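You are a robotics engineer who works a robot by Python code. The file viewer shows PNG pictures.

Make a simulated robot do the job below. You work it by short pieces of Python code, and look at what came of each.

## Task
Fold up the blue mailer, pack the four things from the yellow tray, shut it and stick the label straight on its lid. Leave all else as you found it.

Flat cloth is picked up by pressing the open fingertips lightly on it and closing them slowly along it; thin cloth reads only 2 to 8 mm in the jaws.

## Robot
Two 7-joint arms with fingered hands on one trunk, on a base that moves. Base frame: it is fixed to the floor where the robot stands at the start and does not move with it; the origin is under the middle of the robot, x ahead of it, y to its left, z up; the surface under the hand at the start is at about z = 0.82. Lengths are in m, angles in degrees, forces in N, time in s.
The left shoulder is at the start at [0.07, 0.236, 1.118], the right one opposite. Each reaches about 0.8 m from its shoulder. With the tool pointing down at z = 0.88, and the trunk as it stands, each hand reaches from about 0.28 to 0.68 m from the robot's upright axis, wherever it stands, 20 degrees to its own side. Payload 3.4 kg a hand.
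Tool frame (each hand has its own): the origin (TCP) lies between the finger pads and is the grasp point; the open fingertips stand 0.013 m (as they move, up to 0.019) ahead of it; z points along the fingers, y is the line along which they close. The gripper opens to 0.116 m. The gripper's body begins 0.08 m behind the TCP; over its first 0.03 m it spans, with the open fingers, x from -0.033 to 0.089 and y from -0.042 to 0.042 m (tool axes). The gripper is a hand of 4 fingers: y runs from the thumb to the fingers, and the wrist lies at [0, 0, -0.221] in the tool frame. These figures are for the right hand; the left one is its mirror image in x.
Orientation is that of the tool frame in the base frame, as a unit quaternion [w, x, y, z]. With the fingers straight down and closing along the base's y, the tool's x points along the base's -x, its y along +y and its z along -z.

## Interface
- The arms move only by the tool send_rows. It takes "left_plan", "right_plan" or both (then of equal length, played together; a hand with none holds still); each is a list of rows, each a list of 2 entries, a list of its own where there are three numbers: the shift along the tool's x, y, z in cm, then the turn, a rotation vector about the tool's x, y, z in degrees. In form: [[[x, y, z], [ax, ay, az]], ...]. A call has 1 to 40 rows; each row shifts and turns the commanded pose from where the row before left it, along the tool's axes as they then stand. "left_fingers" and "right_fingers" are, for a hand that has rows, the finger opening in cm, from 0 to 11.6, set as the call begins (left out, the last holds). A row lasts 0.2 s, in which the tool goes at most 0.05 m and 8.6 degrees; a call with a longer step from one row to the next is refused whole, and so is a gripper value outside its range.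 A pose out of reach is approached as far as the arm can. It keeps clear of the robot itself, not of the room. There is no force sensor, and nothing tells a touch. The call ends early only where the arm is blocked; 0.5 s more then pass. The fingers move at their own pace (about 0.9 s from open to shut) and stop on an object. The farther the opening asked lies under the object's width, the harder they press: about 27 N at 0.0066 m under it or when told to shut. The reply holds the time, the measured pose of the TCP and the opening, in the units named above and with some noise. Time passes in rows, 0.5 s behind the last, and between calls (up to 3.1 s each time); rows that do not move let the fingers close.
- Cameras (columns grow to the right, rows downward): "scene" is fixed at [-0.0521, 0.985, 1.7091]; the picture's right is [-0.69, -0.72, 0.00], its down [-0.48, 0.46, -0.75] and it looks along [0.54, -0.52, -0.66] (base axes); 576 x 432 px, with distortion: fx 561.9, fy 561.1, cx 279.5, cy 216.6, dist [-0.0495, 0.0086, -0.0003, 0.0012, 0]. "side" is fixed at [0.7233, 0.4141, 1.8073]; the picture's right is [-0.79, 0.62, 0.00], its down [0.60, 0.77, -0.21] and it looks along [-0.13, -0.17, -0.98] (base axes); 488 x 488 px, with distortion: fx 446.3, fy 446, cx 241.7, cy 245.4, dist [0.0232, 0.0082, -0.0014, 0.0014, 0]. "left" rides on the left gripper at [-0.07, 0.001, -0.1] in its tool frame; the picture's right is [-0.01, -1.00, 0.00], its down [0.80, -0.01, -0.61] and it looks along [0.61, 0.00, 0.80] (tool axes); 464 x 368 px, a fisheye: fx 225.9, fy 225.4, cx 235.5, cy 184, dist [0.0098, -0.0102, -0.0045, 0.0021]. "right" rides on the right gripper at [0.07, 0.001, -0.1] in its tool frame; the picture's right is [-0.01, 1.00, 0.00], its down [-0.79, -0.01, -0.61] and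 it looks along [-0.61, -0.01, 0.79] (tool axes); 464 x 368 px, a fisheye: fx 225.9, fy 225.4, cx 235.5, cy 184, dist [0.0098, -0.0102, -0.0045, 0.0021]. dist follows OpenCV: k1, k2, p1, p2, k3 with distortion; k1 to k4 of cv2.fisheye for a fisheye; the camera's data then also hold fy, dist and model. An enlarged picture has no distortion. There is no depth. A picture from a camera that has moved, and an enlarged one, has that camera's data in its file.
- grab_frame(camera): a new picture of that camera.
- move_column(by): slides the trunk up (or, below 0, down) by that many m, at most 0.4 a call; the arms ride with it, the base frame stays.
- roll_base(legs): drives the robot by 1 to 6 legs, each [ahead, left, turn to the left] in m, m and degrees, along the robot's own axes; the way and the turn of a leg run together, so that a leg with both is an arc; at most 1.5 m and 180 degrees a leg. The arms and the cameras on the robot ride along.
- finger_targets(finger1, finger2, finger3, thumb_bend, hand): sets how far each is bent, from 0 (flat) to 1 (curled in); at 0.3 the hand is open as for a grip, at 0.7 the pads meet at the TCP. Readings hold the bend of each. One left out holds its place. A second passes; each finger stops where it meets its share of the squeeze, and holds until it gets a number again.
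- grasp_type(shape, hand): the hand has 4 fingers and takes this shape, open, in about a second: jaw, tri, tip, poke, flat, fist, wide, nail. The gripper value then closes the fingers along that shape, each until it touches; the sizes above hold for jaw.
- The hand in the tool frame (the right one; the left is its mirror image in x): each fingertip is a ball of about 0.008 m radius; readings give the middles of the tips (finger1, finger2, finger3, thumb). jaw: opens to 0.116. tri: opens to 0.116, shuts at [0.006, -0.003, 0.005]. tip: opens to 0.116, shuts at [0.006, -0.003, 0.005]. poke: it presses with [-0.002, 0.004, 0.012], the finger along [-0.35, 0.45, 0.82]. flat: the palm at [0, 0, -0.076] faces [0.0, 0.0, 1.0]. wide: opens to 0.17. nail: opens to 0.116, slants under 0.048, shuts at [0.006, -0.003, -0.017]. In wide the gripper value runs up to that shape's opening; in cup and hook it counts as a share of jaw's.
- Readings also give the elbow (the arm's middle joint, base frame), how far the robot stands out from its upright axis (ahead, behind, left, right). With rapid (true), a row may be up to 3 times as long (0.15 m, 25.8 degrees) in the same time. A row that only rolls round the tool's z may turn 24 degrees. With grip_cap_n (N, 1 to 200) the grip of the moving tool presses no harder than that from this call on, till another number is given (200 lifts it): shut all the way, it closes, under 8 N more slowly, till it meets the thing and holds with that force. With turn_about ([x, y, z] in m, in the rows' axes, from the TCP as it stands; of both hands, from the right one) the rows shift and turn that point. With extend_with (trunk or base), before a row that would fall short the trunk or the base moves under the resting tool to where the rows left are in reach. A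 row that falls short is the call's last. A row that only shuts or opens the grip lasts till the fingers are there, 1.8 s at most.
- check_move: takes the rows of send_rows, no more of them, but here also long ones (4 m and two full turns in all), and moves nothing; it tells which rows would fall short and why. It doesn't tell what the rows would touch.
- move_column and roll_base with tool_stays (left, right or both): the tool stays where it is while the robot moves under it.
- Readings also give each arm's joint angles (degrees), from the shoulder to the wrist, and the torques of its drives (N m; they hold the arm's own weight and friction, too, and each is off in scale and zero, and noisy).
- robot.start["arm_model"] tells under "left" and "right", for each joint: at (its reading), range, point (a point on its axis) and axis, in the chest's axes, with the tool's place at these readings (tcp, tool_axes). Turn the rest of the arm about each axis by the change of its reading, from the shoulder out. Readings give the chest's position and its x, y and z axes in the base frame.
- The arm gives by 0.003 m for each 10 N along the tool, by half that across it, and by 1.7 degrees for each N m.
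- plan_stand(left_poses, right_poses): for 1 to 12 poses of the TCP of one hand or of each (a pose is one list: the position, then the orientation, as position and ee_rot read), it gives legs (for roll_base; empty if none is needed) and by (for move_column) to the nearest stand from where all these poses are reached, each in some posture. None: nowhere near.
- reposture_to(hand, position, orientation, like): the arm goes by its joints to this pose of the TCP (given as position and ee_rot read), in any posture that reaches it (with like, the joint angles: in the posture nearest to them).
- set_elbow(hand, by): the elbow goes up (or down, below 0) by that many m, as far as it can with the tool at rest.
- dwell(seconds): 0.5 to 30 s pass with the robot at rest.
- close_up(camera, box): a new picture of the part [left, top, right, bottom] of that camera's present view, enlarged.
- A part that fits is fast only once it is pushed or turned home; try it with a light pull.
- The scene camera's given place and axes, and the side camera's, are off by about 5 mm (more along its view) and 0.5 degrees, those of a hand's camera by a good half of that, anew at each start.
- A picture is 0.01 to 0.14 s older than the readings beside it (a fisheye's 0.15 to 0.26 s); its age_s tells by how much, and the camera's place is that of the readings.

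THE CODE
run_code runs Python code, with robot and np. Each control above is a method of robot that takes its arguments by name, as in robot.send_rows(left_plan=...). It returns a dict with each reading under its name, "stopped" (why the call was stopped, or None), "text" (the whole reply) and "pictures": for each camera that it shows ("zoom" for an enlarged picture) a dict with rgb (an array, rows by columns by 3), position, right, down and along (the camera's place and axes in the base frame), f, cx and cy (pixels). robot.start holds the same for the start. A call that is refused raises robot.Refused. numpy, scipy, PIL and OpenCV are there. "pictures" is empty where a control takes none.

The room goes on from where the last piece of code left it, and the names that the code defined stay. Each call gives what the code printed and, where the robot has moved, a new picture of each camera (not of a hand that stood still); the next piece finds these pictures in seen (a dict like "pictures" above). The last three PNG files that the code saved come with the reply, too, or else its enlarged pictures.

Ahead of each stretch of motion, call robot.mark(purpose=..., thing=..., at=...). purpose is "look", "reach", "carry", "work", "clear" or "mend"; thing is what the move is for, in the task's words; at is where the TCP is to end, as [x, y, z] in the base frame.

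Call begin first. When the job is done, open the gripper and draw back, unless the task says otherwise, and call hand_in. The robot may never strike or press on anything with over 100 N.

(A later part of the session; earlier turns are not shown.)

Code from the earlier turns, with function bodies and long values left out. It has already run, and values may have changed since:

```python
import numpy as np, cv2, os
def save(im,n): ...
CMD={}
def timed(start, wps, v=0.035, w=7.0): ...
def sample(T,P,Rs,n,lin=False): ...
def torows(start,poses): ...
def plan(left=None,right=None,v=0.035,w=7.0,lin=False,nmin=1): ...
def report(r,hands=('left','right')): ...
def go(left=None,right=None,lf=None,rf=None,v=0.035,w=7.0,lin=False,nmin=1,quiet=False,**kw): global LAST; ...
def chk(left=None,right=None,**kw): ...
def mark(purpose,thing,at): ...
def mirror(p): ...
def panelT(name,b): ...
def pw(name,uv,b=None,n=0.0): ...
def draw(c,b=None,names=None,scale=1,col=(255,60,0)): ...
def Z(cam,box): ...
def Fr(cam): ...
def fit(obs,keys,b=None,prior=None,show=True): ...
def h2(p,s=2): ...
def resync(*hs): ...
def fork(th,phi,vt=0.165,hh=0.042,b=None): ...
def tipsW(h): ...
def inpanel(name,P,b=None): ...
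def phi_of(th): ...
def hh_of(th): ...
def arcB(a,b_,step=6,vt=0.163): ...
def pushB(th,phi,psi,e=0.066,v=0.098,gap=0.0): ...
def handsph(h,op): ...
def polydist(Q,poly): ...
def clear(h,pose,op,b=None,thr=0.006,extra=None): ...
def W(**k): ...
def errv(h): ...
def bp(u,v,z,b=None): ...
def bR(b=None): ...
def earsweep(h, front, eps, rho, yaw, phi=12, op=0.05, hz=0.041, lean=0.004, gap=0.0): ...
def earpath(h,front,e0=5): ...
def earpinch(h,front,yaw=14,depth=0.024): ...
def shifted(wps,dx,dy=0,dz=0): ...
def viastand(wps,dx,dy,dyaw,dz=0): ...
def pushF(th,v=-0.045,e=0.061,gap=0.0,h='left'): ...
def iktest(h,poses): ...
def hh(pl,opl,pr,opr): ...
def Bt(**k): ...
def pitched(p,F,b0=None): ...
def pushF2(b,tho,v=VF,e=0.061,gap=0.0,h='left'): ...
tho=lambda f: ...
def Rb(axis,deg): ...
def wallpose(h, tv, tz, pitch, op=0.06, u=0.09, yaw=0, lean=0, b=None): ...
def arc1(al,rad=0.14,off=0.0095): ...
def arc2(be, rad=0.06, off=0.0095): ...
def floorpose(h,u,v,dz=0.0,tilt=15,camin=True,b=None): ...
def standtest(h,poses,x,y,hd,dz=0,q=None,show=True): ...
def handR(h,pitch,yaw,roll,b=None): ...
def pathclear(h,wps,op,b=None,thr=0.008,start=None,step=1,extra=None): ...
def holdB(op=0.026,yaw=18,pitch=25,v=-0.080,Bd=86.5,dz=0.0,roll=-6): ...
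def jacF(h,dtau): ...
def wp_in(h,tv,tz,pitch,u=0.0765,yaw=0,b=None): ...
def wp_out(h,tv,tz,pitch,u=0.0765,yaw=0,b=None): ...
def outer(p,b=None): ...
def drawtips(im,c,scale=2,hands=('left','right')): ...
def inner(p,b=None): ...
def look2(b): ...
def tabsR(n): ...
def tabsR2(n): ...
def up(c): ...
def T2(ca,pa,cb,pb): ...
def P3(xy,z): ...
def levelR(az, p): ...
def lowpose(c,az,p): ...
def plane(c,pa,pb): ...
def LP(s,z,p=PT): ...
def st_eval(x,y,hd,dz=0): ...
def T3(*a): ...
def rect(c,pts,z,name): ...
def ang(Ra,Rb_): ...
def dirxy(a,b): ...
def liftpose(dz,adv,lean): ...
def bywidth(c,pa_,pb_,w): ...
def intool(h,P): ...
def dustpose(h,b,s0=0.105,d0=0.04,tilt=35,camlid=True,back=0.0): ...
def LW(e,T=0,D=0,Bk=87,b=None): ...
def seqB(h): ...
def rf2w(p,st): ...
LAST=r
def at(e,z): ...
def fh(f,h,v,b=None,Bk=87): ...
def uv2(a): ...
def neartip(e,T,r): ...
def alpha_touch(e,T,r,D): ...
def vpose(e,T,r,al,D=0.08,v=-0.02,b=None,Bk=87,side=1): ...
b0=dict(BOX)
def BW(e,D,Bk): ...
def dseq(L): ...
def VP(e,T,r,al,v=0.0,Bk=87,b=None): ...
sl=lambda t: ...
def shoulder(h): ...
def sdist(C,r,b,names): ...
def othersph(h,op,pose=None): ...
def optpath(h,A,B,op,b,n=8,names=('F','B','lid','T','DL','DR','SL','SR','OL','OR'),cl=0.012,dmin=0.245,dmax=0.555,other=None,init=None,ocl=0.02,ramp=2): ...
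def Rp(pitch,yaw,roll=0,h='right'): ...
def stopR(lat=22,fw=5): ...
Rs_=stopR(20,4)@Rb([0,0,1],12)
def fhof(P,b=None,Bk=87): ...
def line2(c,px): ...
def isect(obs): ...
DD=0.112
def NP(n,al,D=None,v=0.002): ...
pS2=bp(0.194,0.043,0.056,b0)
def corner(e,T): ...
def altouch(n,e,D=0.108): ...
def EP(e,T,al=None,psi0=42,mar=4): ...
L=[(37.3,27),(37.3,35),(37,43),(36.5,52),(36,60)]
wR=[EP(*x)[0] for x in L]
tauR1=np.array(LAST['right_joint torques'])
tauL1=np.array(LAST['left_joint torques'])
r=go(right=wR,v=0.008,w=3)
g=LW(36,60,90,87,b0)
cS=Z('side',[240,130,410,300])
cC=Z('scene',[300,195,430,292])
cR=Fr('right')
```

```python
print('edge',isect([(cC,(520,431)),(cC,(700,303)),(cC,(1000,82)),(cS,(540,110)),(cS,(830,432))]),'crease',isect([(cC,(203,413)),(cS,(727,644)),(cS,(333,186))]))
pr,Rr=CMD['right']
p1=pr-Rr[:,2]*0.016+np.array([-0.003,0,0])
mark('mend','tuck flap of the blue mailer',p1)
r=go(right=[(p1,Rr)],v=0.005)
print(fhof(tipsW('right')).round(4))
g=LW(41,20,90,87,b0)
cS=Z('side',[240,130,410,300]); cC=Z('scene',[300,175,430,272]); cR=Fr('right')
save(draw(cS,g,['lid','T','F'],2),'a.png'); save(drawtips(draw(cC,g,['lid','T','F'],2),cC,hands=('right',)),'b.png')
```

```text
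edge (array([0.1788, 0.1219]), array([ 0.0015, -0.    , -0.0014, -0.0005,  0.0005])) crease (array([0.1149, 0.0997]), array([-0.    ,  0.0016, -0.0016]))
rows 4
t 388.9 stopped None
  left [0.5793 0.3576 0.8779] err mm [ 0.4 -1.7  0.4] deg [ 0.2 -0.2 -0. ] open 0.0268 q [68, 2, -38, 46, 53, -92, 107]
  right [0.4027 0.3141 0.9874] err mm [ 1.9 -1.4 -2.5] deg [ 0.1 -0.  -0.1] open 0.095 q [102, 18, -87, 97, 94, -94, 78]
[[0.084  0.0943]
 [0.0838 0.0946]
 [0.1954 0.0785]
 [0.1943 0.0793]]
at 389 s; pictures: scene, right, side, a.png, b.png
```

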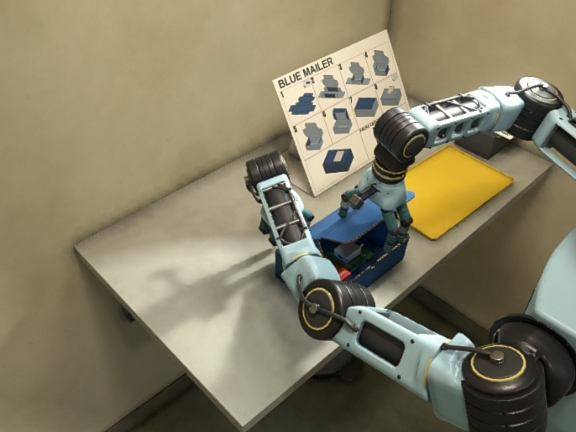

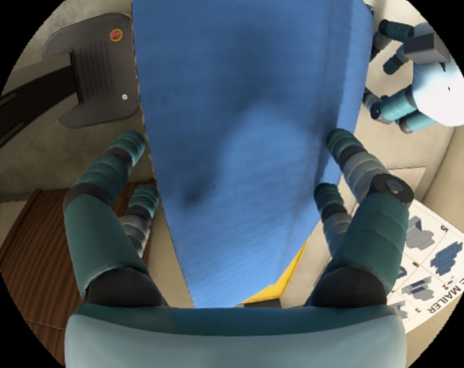

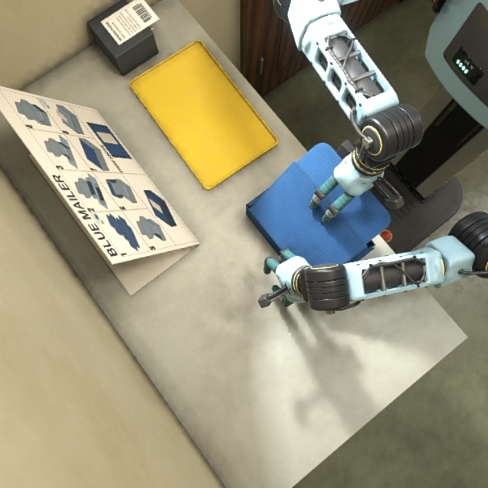

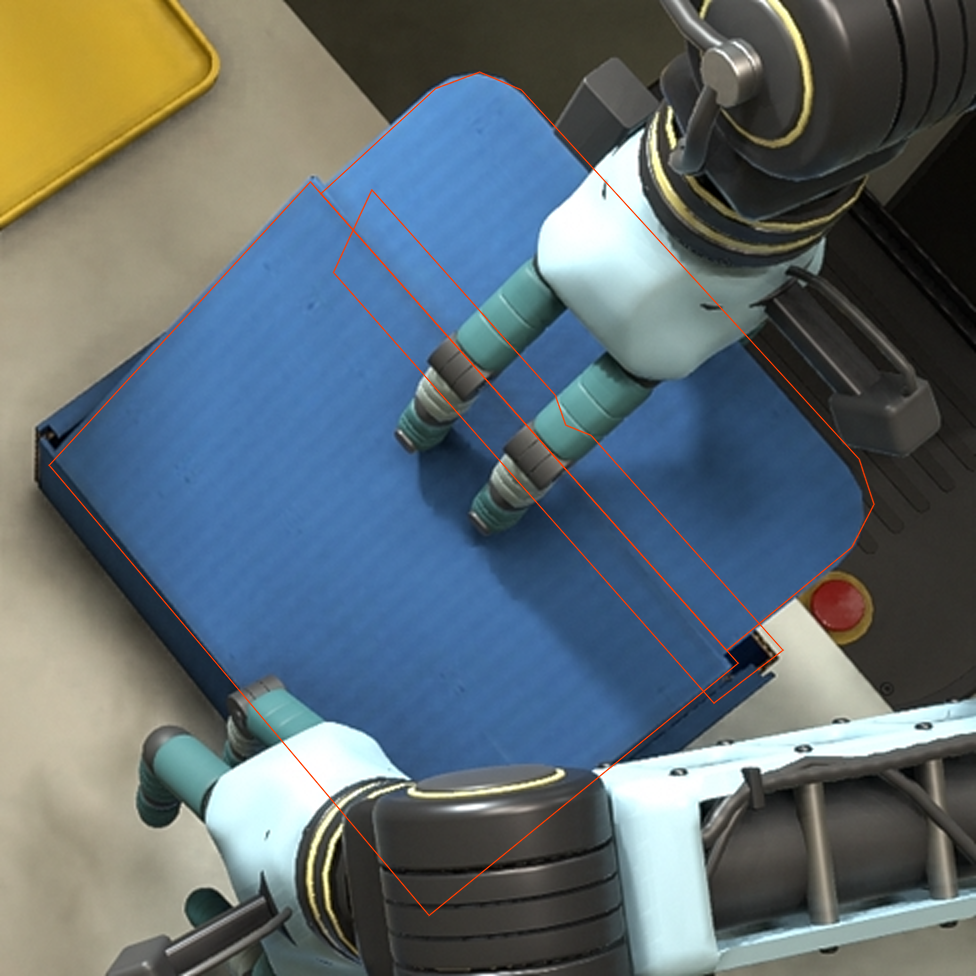

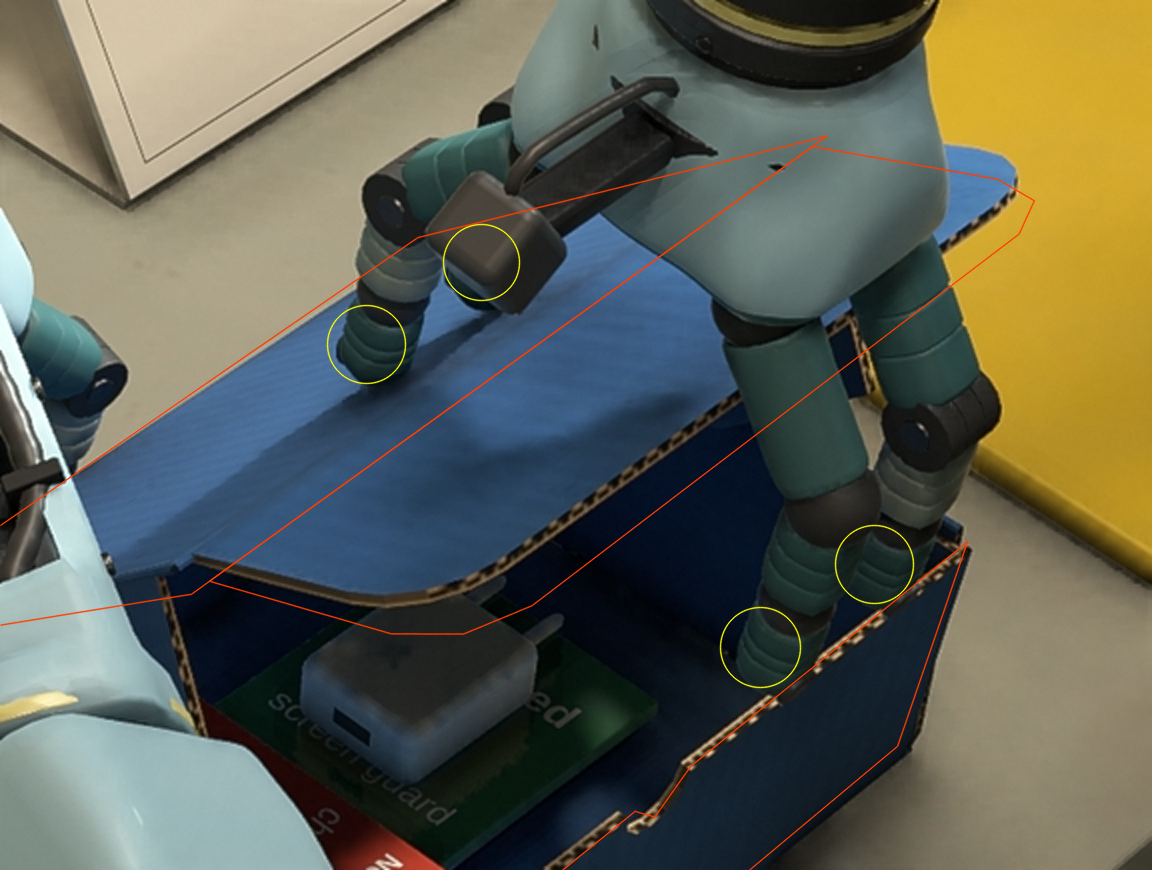

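```python
print('edge',isect([(cC,(500,564)),(cC,(700,424)),(cC,(990,216)),(cS,(540,112)),(cS,(830,437))]),'crease',isect([(cC,(190,559)),(cS,(722,647)),(cS,(327,190))]))
zC=Z('scene',[328,198,368,228]); zR=Z('right',[290,110,380,220])
save(up(zC),'a.png'); save(up(zR),'b.png')
```

```text
edge (array([0.1737, 0.1312]), array([ 0.0017,  0.    , -0.0018, -0.0008,  0.0008])) crease (array([0.1106, 0.1055]), array([-0.    ,  0.0013, -0.0013]))
at 389 s; pictures: a.png, b.png
```

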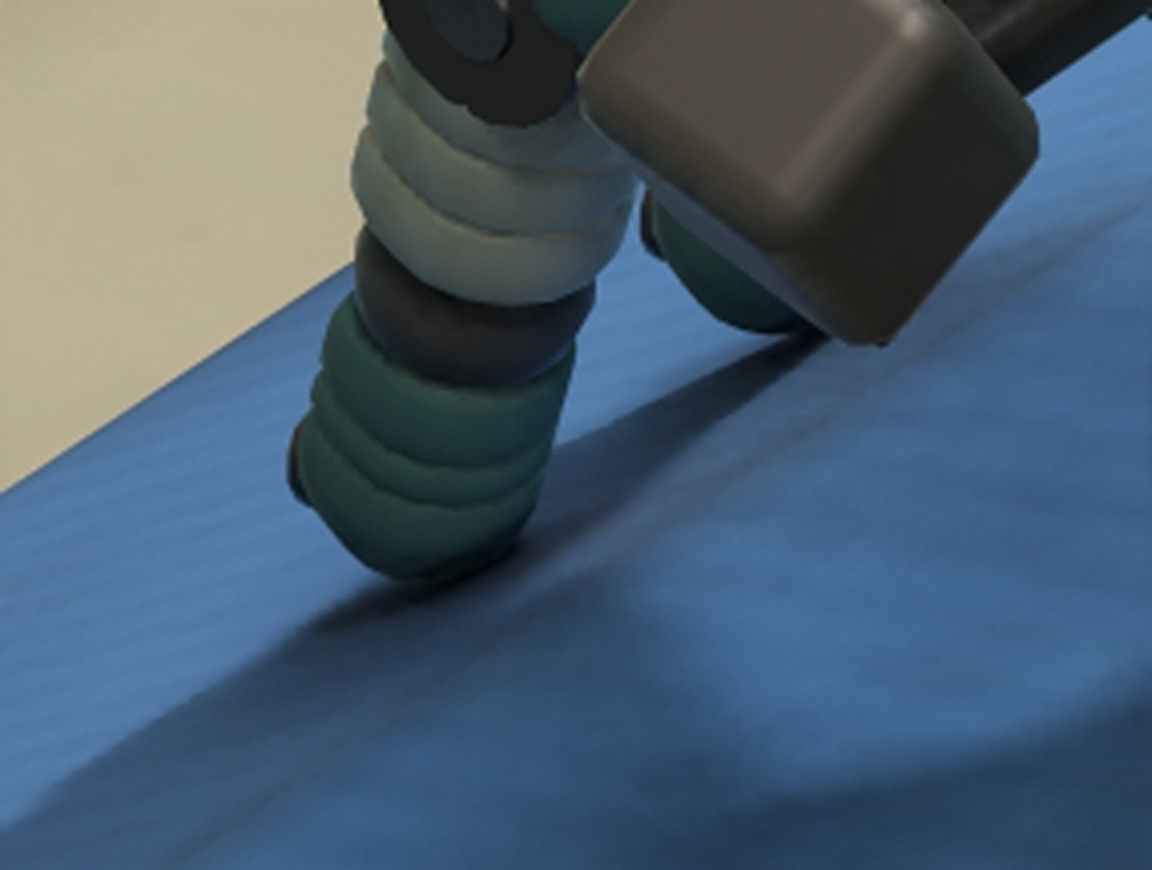

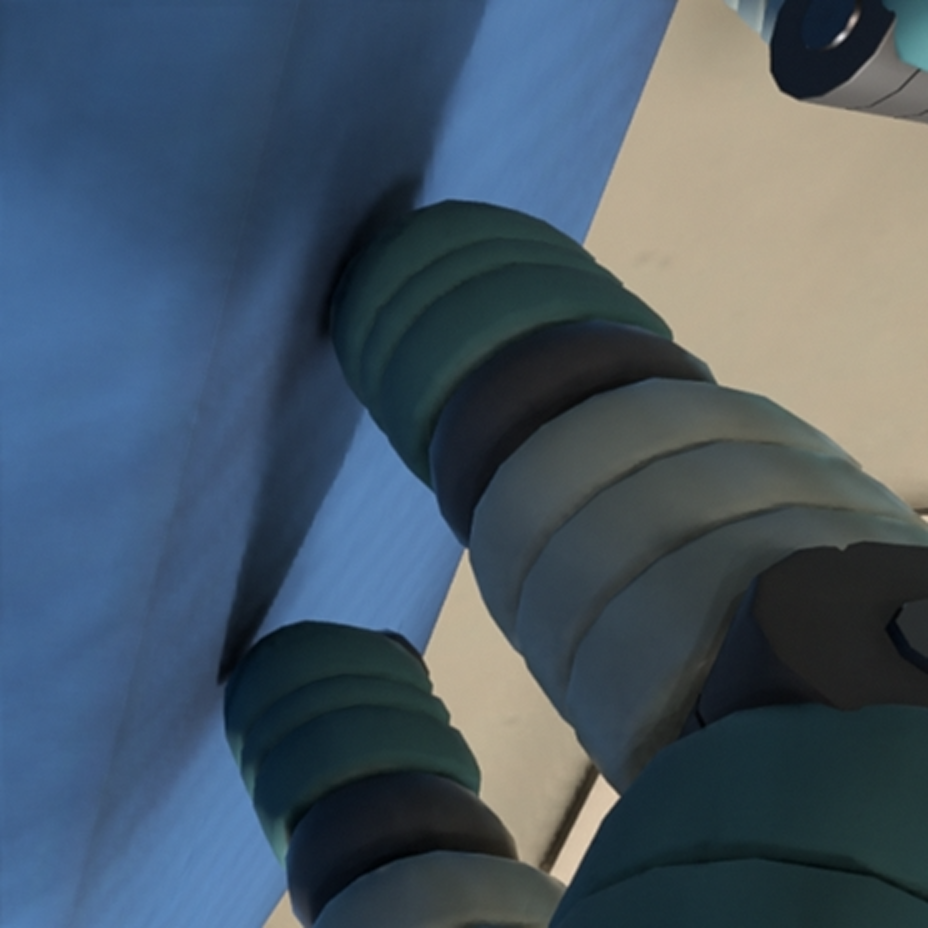

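```python
def CP(c,al,v=0.002):
    q=np.array(c)+uv2(al)*0.005
    a=bR(b0)@np.array([-uv2(al)[0],0,uv2(al)[1]]); x=bR(b0)@np.array([0,1.0,0]); z=-a
    return fh(q[0],q[1],v,b0,87),np.stack([x,np.cross(z,x),z],1)
def FP(far,al,D=0.111): return CP(np.array(far)+uv2(al-90)*D/2,al)
off=np.array([-0.001,-0.0005])
wR=[FP(np.array((0.099,0.112))+off,85),FP(np.array((0.107,0.1175))+off,87),CP(np.array((0.1790,0.1256))+off,90)]
mark('mend','tuck flap of the blue mailer',wR[-1][0])
r=go(right=wR,v=0.013)
print(fhof(tipsW('right')).round(4))
g=LW(45.5,22,90,87,b0)
cS=Z('side',[240,130,410,300]); cC=Z('scene',[300,165,430,262])
save(draw(cS,g,['lid','T','F'],2),'a.png'); save(drawtips(draw(cC,g,['lid','T','F'],2),cC,hands=('right',)),'b.png')
```

```text
rows 5
t 391.3 stopped None
  left [0.5793 0.3578 0.8779] err mm [ 0.4 -1.5  0.4] deg [ 0.2 -0.2 -0. ] open 0.0268 q [68, 2, -38, 46, 53, -91, 107]
  right [0.3661 0.3146 1.0261] err mm [ 1.6 -0.2 -0.4] deg [-0.1  0.1 -0.1] open 0.095 q [104, 17, -83, 95, 104, -100, 79]
[[0.1207 0.125 ]
 [0.1205 0.1254]
 [0.2332 0.1253]
 [0.232  0.1259]]
at 391 s; pictures: scene, right, side, a.png, b.png
```

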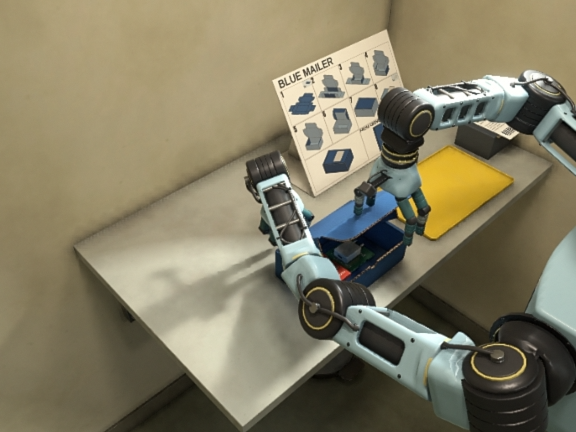

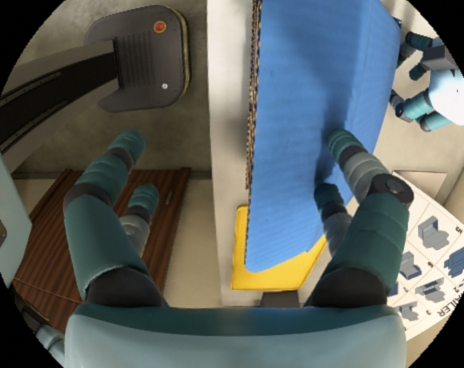

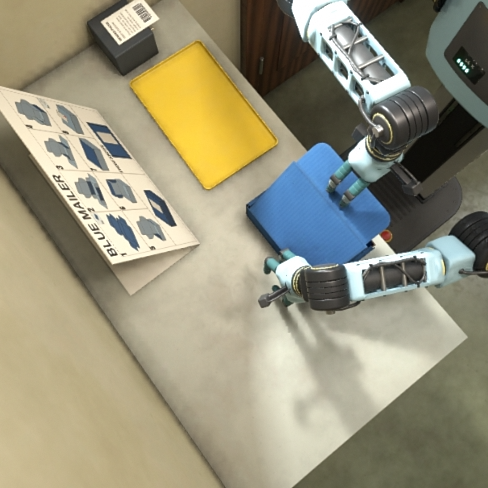

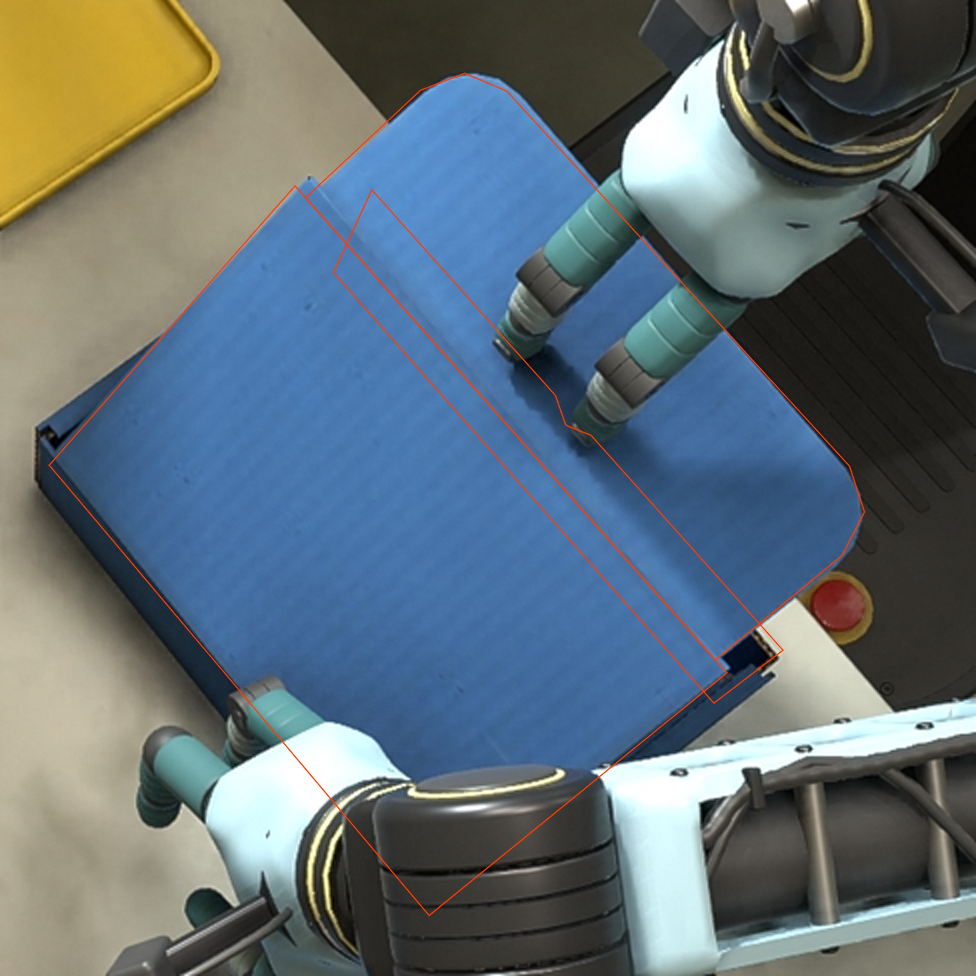

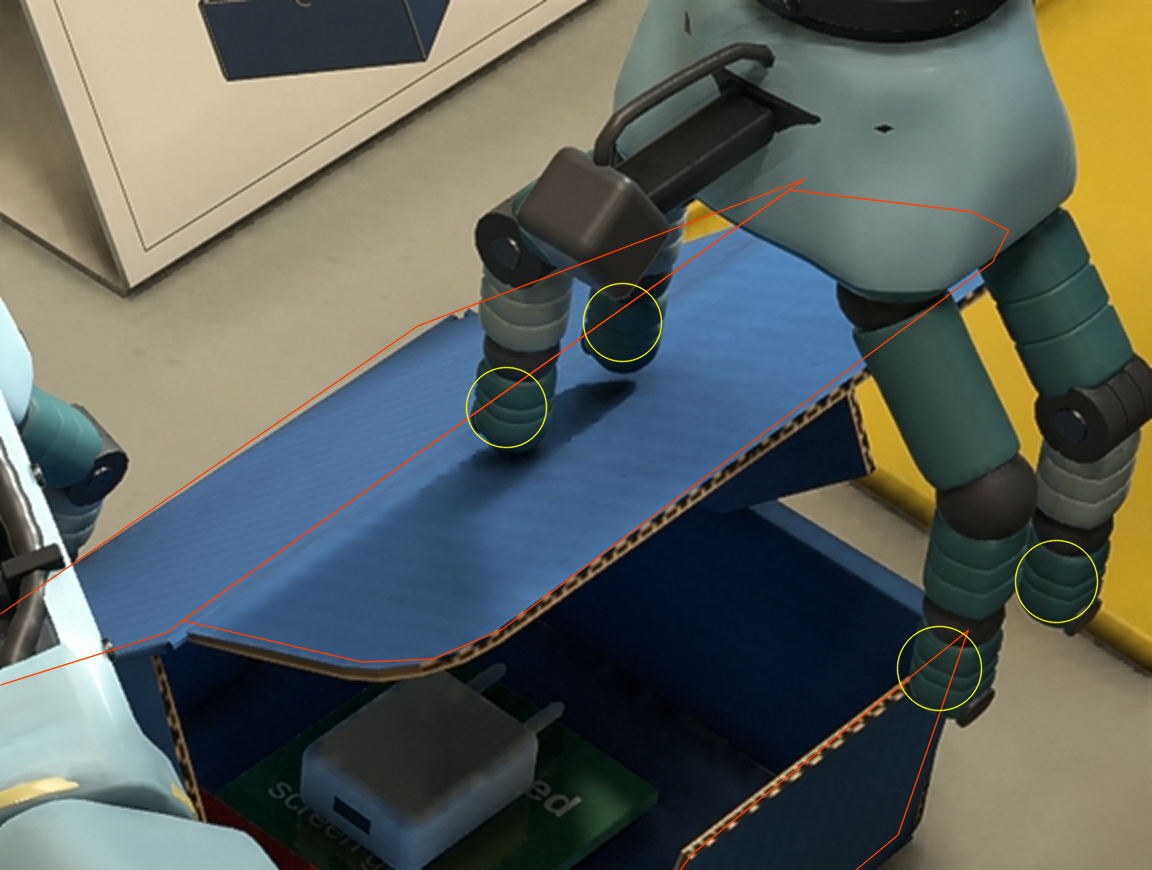

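```python
Ed=np.array([0.1730,0.1320]); al=48
cpre=Ed+uv2(al)*(0.0066+0.010)
wR=[CP((0.183,0.141),76),CP(cpre+[0.002,0.002],60),CP(cpre+off,al)]
chk(right=wR+[CP((0.19,0.07),40),CP((0.16,0.03),35)],w=7)
mark('mend','tuck flap of the blue mailer',wR[-1][0])
r=go(right=wR,rf=0,w=7,v=0.012)
print(fhof(tipsW('right')).round(4))
g=LW(44,21.5,90,87,b0)
cS=Z('side',[240,130,410,300]); cC=Z('scene',[320,170,420,245]); zR=Z('right',[150,60,320,260])
save(draw(cS,g,['lid','T','F'],2),'a.png'); save(drawtips(draw(cC,g,['lid','T','F'],2),cC,hands=('right',)),'b.png'); save(up(zR),'c.png')
```

```text
10 every row is in reach
right fingertips at the last pose, as now bent (base frame): [[0.414, 0.335, 0.972], [0.416, 0.297, 0.971], [0.351, 0.296, 0.88], [0.35, 0.334, 0.88]]
rows 6
t 394.0 stopped None
  left [0.5792 0.3578 0.8779] err mm [ 0.3 -1.5  0.4] deg [ 0.2 -0.2 -0. ] open 0.0267 q [68, 2, -38, 46, 53, -91, 107]
  right [0.3577 0.3136 1.0422] err mm [ 1.6 -1.1 -1.7] deg [ 0.2  0.  -0.2] open 0.0219 q [114, 20, -89, 127, 73, -96, 106]
[[0.1683 0.1557]
 [0.1676 0.1564]
 [0.195  0.1302]
 [0.1942 0.132 ]]
at 394 s; pictures: scene, right, side, a.png, b.png, c.png
```

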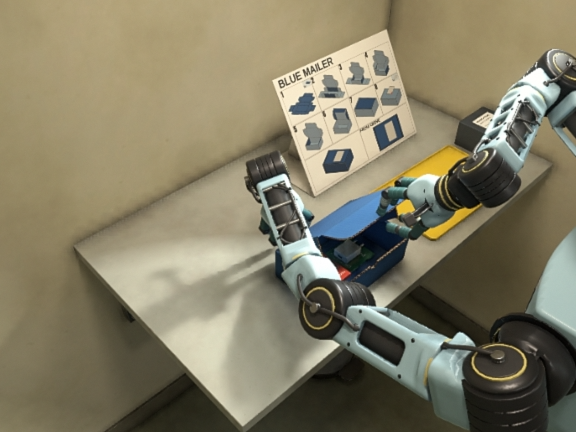

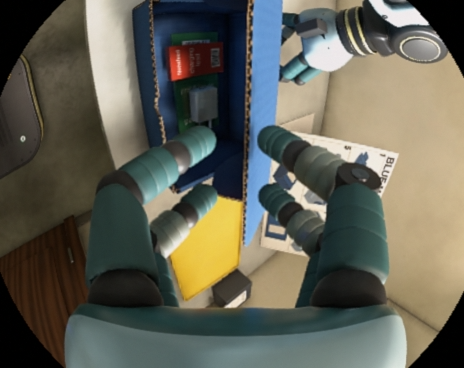

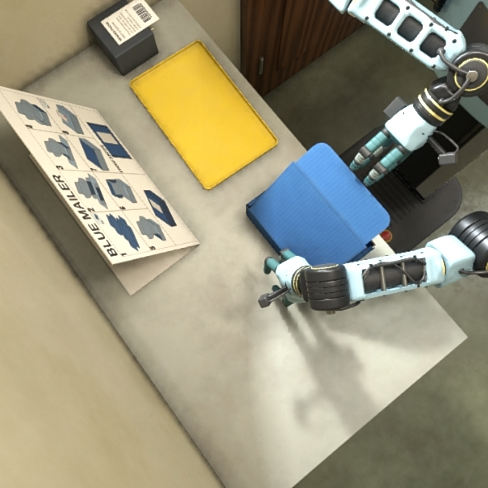

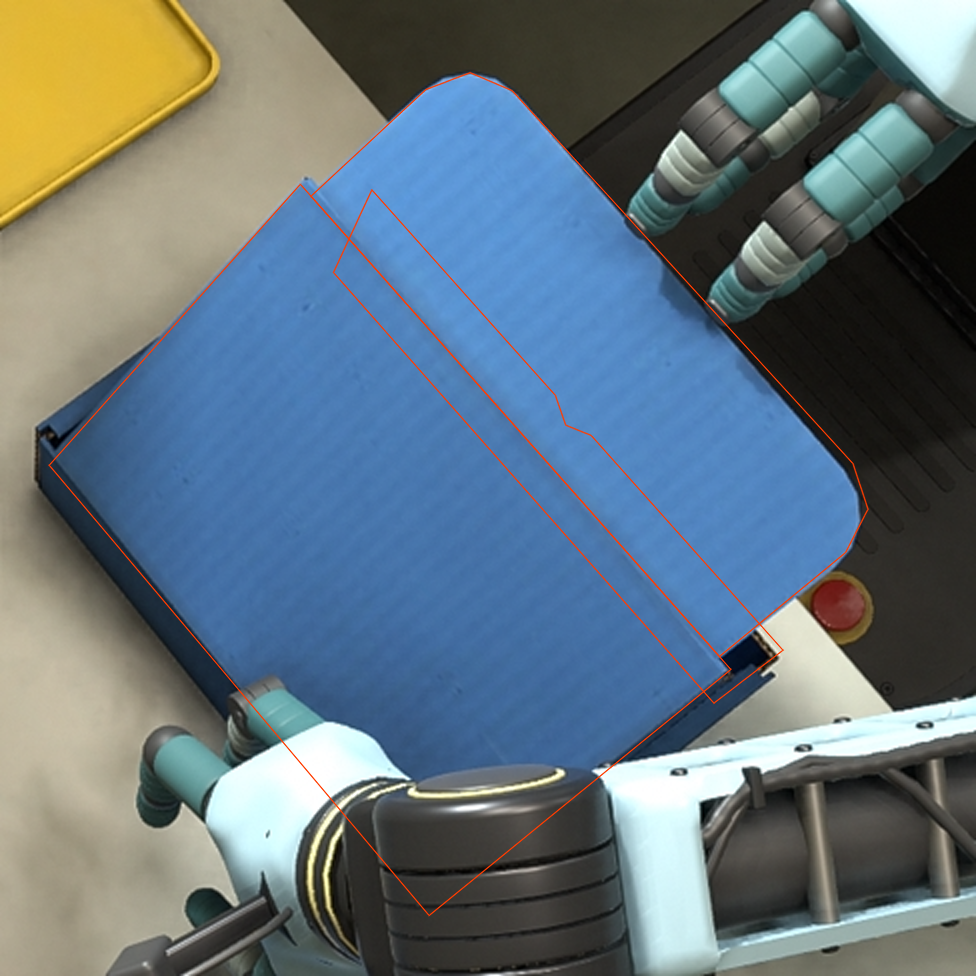

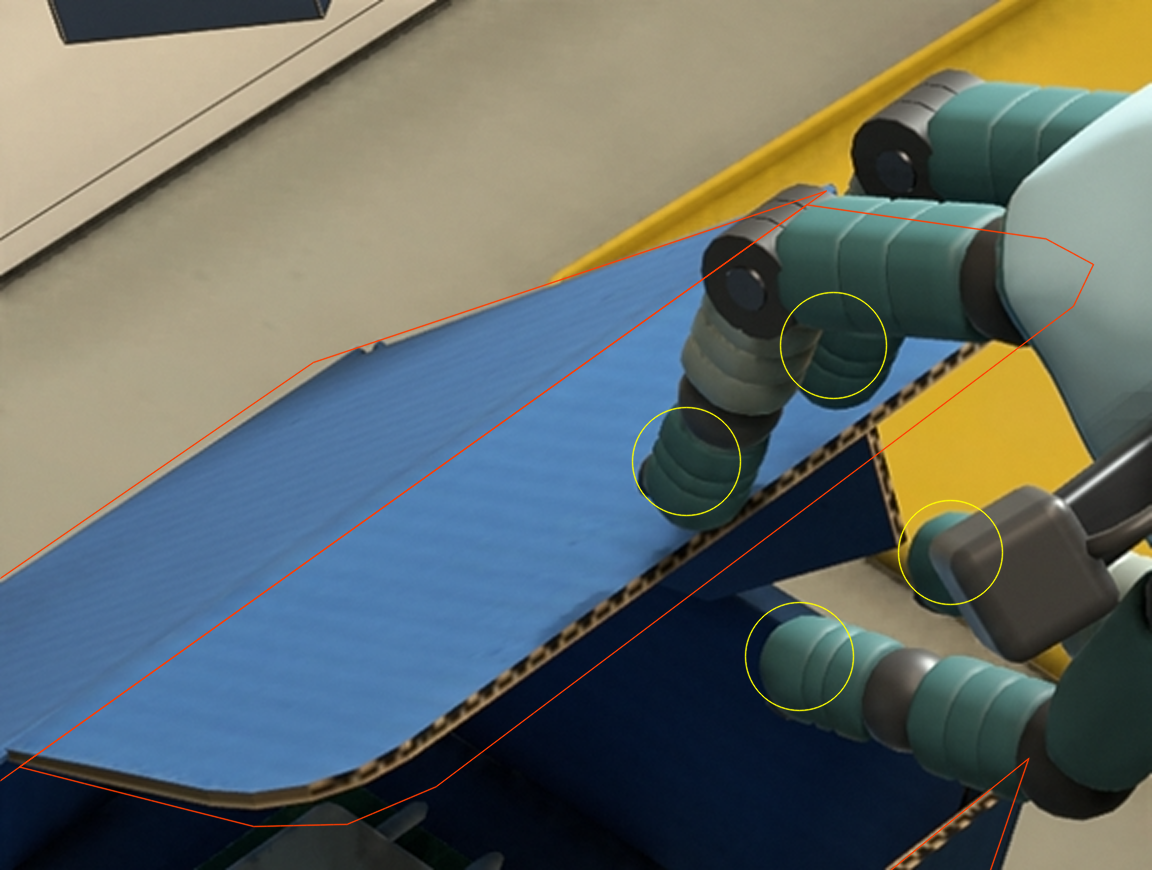

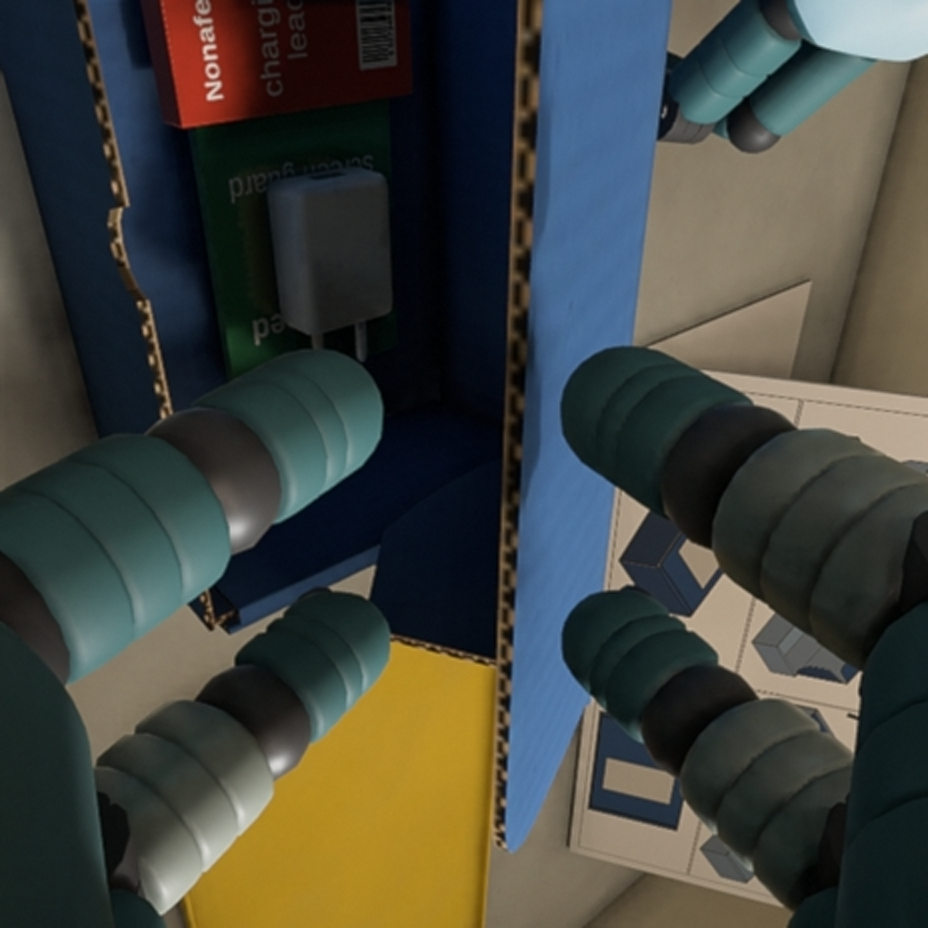

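```python
cC=Z('scene',[350,185,410,230]); zR=Z('right',[190,100,290,230])
save(up(cC),'b.png'); save(up(zR),'c.png')
```

```text
at 395 s; pictures: b.png, c.png
```

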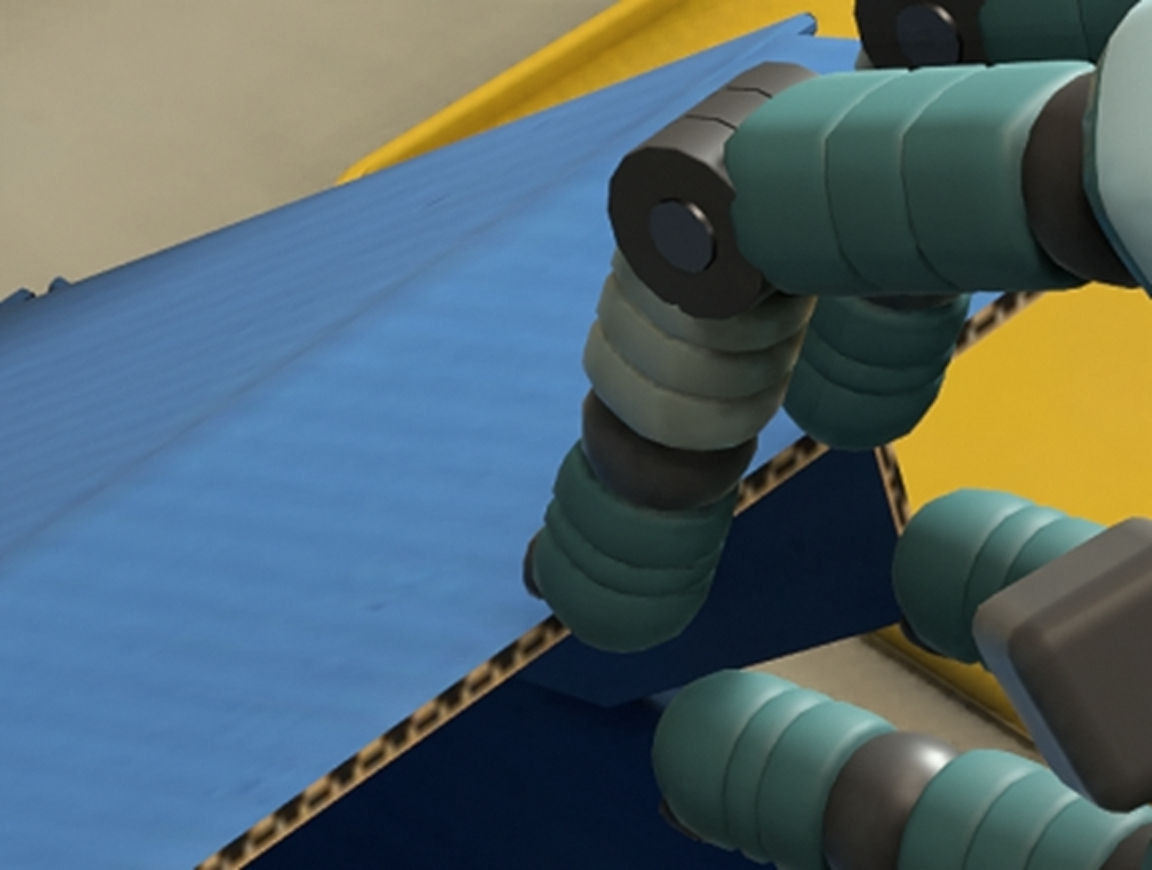

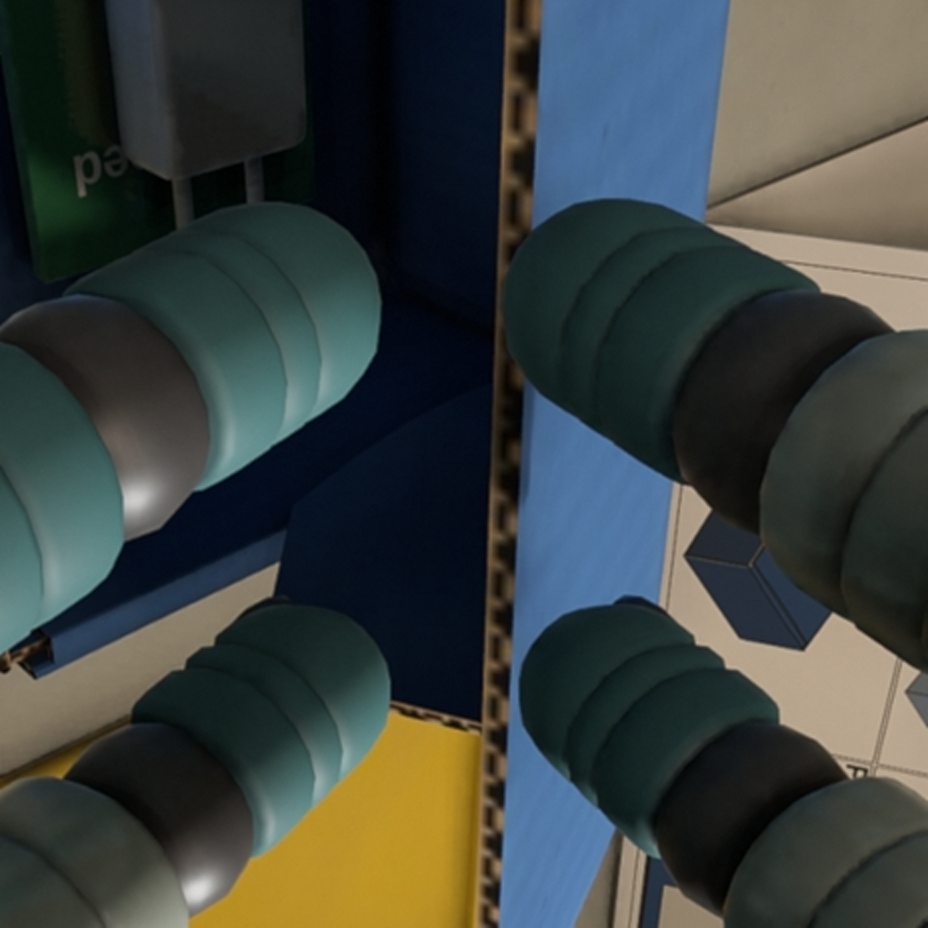

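```python
Ee=isect([(cC,(400,738)),(cC,(780,470)),(zR,(510,400)),(zR,(498,690))]); t1=isect([(cC,(628,568)),(zR,(592,288))]); t2=isect([(cC,(733,750)),(zR,(295,290))]); t3=isect([(cC,(865,372)),(zR,(597,680))]); t4=isect([(cC,(968,565)),(zR,(313,683))])
print(Ee,t1,t2,t3,t4,sep='\n')
cm=(t1[0]+t2[0]+t3[0]+t4[0])/4; d=Ee[0]-cm; print('centre',cm,'edge along axis',d@-uv2(48),'edge toward far side',d@uv2(138), 'cmd centre',cpre+off)
```

```text
(array([0.1723, 0.1417]), array([ 0.0006, -0.0006,  0.0003, -0.0003]))
(array([0.1829, 0.1601]), array([ 0., -0.]))
(array([0.1971, 0.1468]), array([-0., -0.]))
(array([0.1831, 0.1629]), array([0., 0.]))
(array([0.1904, 0.1361]), array([-0., -0.]))
centre [0.1884 0.1515] edge along axis 0.018020515166260184 edge toward far side 0.005405301392391268 cmd centre [0.1831 0.1438]
at 395 s; pictures: none, as the robot has not moved
```

```python
cS=Z('side',[330,150,385,205]); save(up(cS),'a.png')
```

```text
at 395 s; pictures: a.png
```

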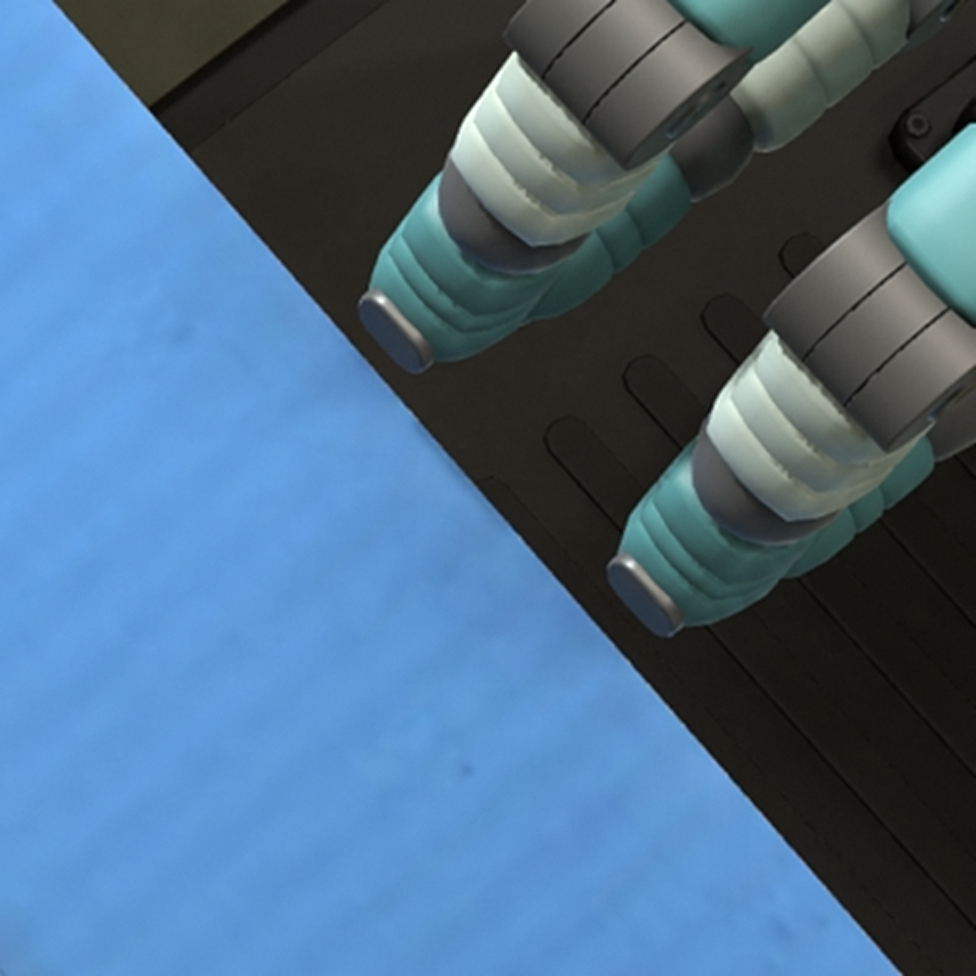

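```python
Ee=isect([(cC,(400,738)),(cC,(780,470)),(cS,(300,288)),(cS,(600,625))]); t1=isect([(cC,(628,568)),(cS,(700,555))]); t3=isect([(cC,(865,372)),(cS,(450,293))])
print(Ee,t1,t3); far=(t1[0]+t3[0])/2; cm=far-uv2(138)*0.0125; d=Ee[0]-cm; print('centre',cm,'along',d@-uv2(48),'lat',d@uv2(138))
Ed=Ee[0]; OFF2=(cpre+off)-cm; print(OFF2)
cg=Ed+uv2(48)*0.0055+OFF2
wR=[CP(cg+uv2(48)*0.008,48)+(0.004,),CP(cg,48)+(0.004,)]
mark('work','tuck flap of the blue mailer',wR[-1][0])
r=go(right=wR)
print(fhof(tipsW('right')).round(4))
cC=Z('scene',[350,185,410,230]); zR=Z('right',[190,100,290,230])
save(up(cC),'b.png'); save(up(zR),'c.png')
```

```text
(array([0.1686, 0.1358]), array([ 0.0006, -0.0006, -0.0003,  0.0003])) (array([0.1756, 0.1482]), array([-0., -0.])) (array([0.1745, 0.1491]), array([ 0., -0.]))
centre [0.1843 0.1403] along 0.013865303418399129 lat 0.008694955832617842
[-0.0012  0.0036]
rows 5
t 396.2 stopped None
  left [0.5792 0.3577 0.8779] err mm [ 0.3 -1.6  0.4] deg [ 0.2 -0.2 -0. ] open 0.0268 q [68, 2, -38, 46, 53, -91, 107]
  right [0.3689 0.3163 1.0427] err mm [ 0.8  1.4 -0.9] deg [ 0.2  0.  -0.2] open 0.0 q [114, 20, -90, 125, 72, -95, 104]
[[0.1657 0.1474]
 [0.1658 0.148 ]
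 [0.1729 0.1421]
 [0.1739 0.1421]]
at 396 s; pictures: scene, right, side, b.png, c.png
```

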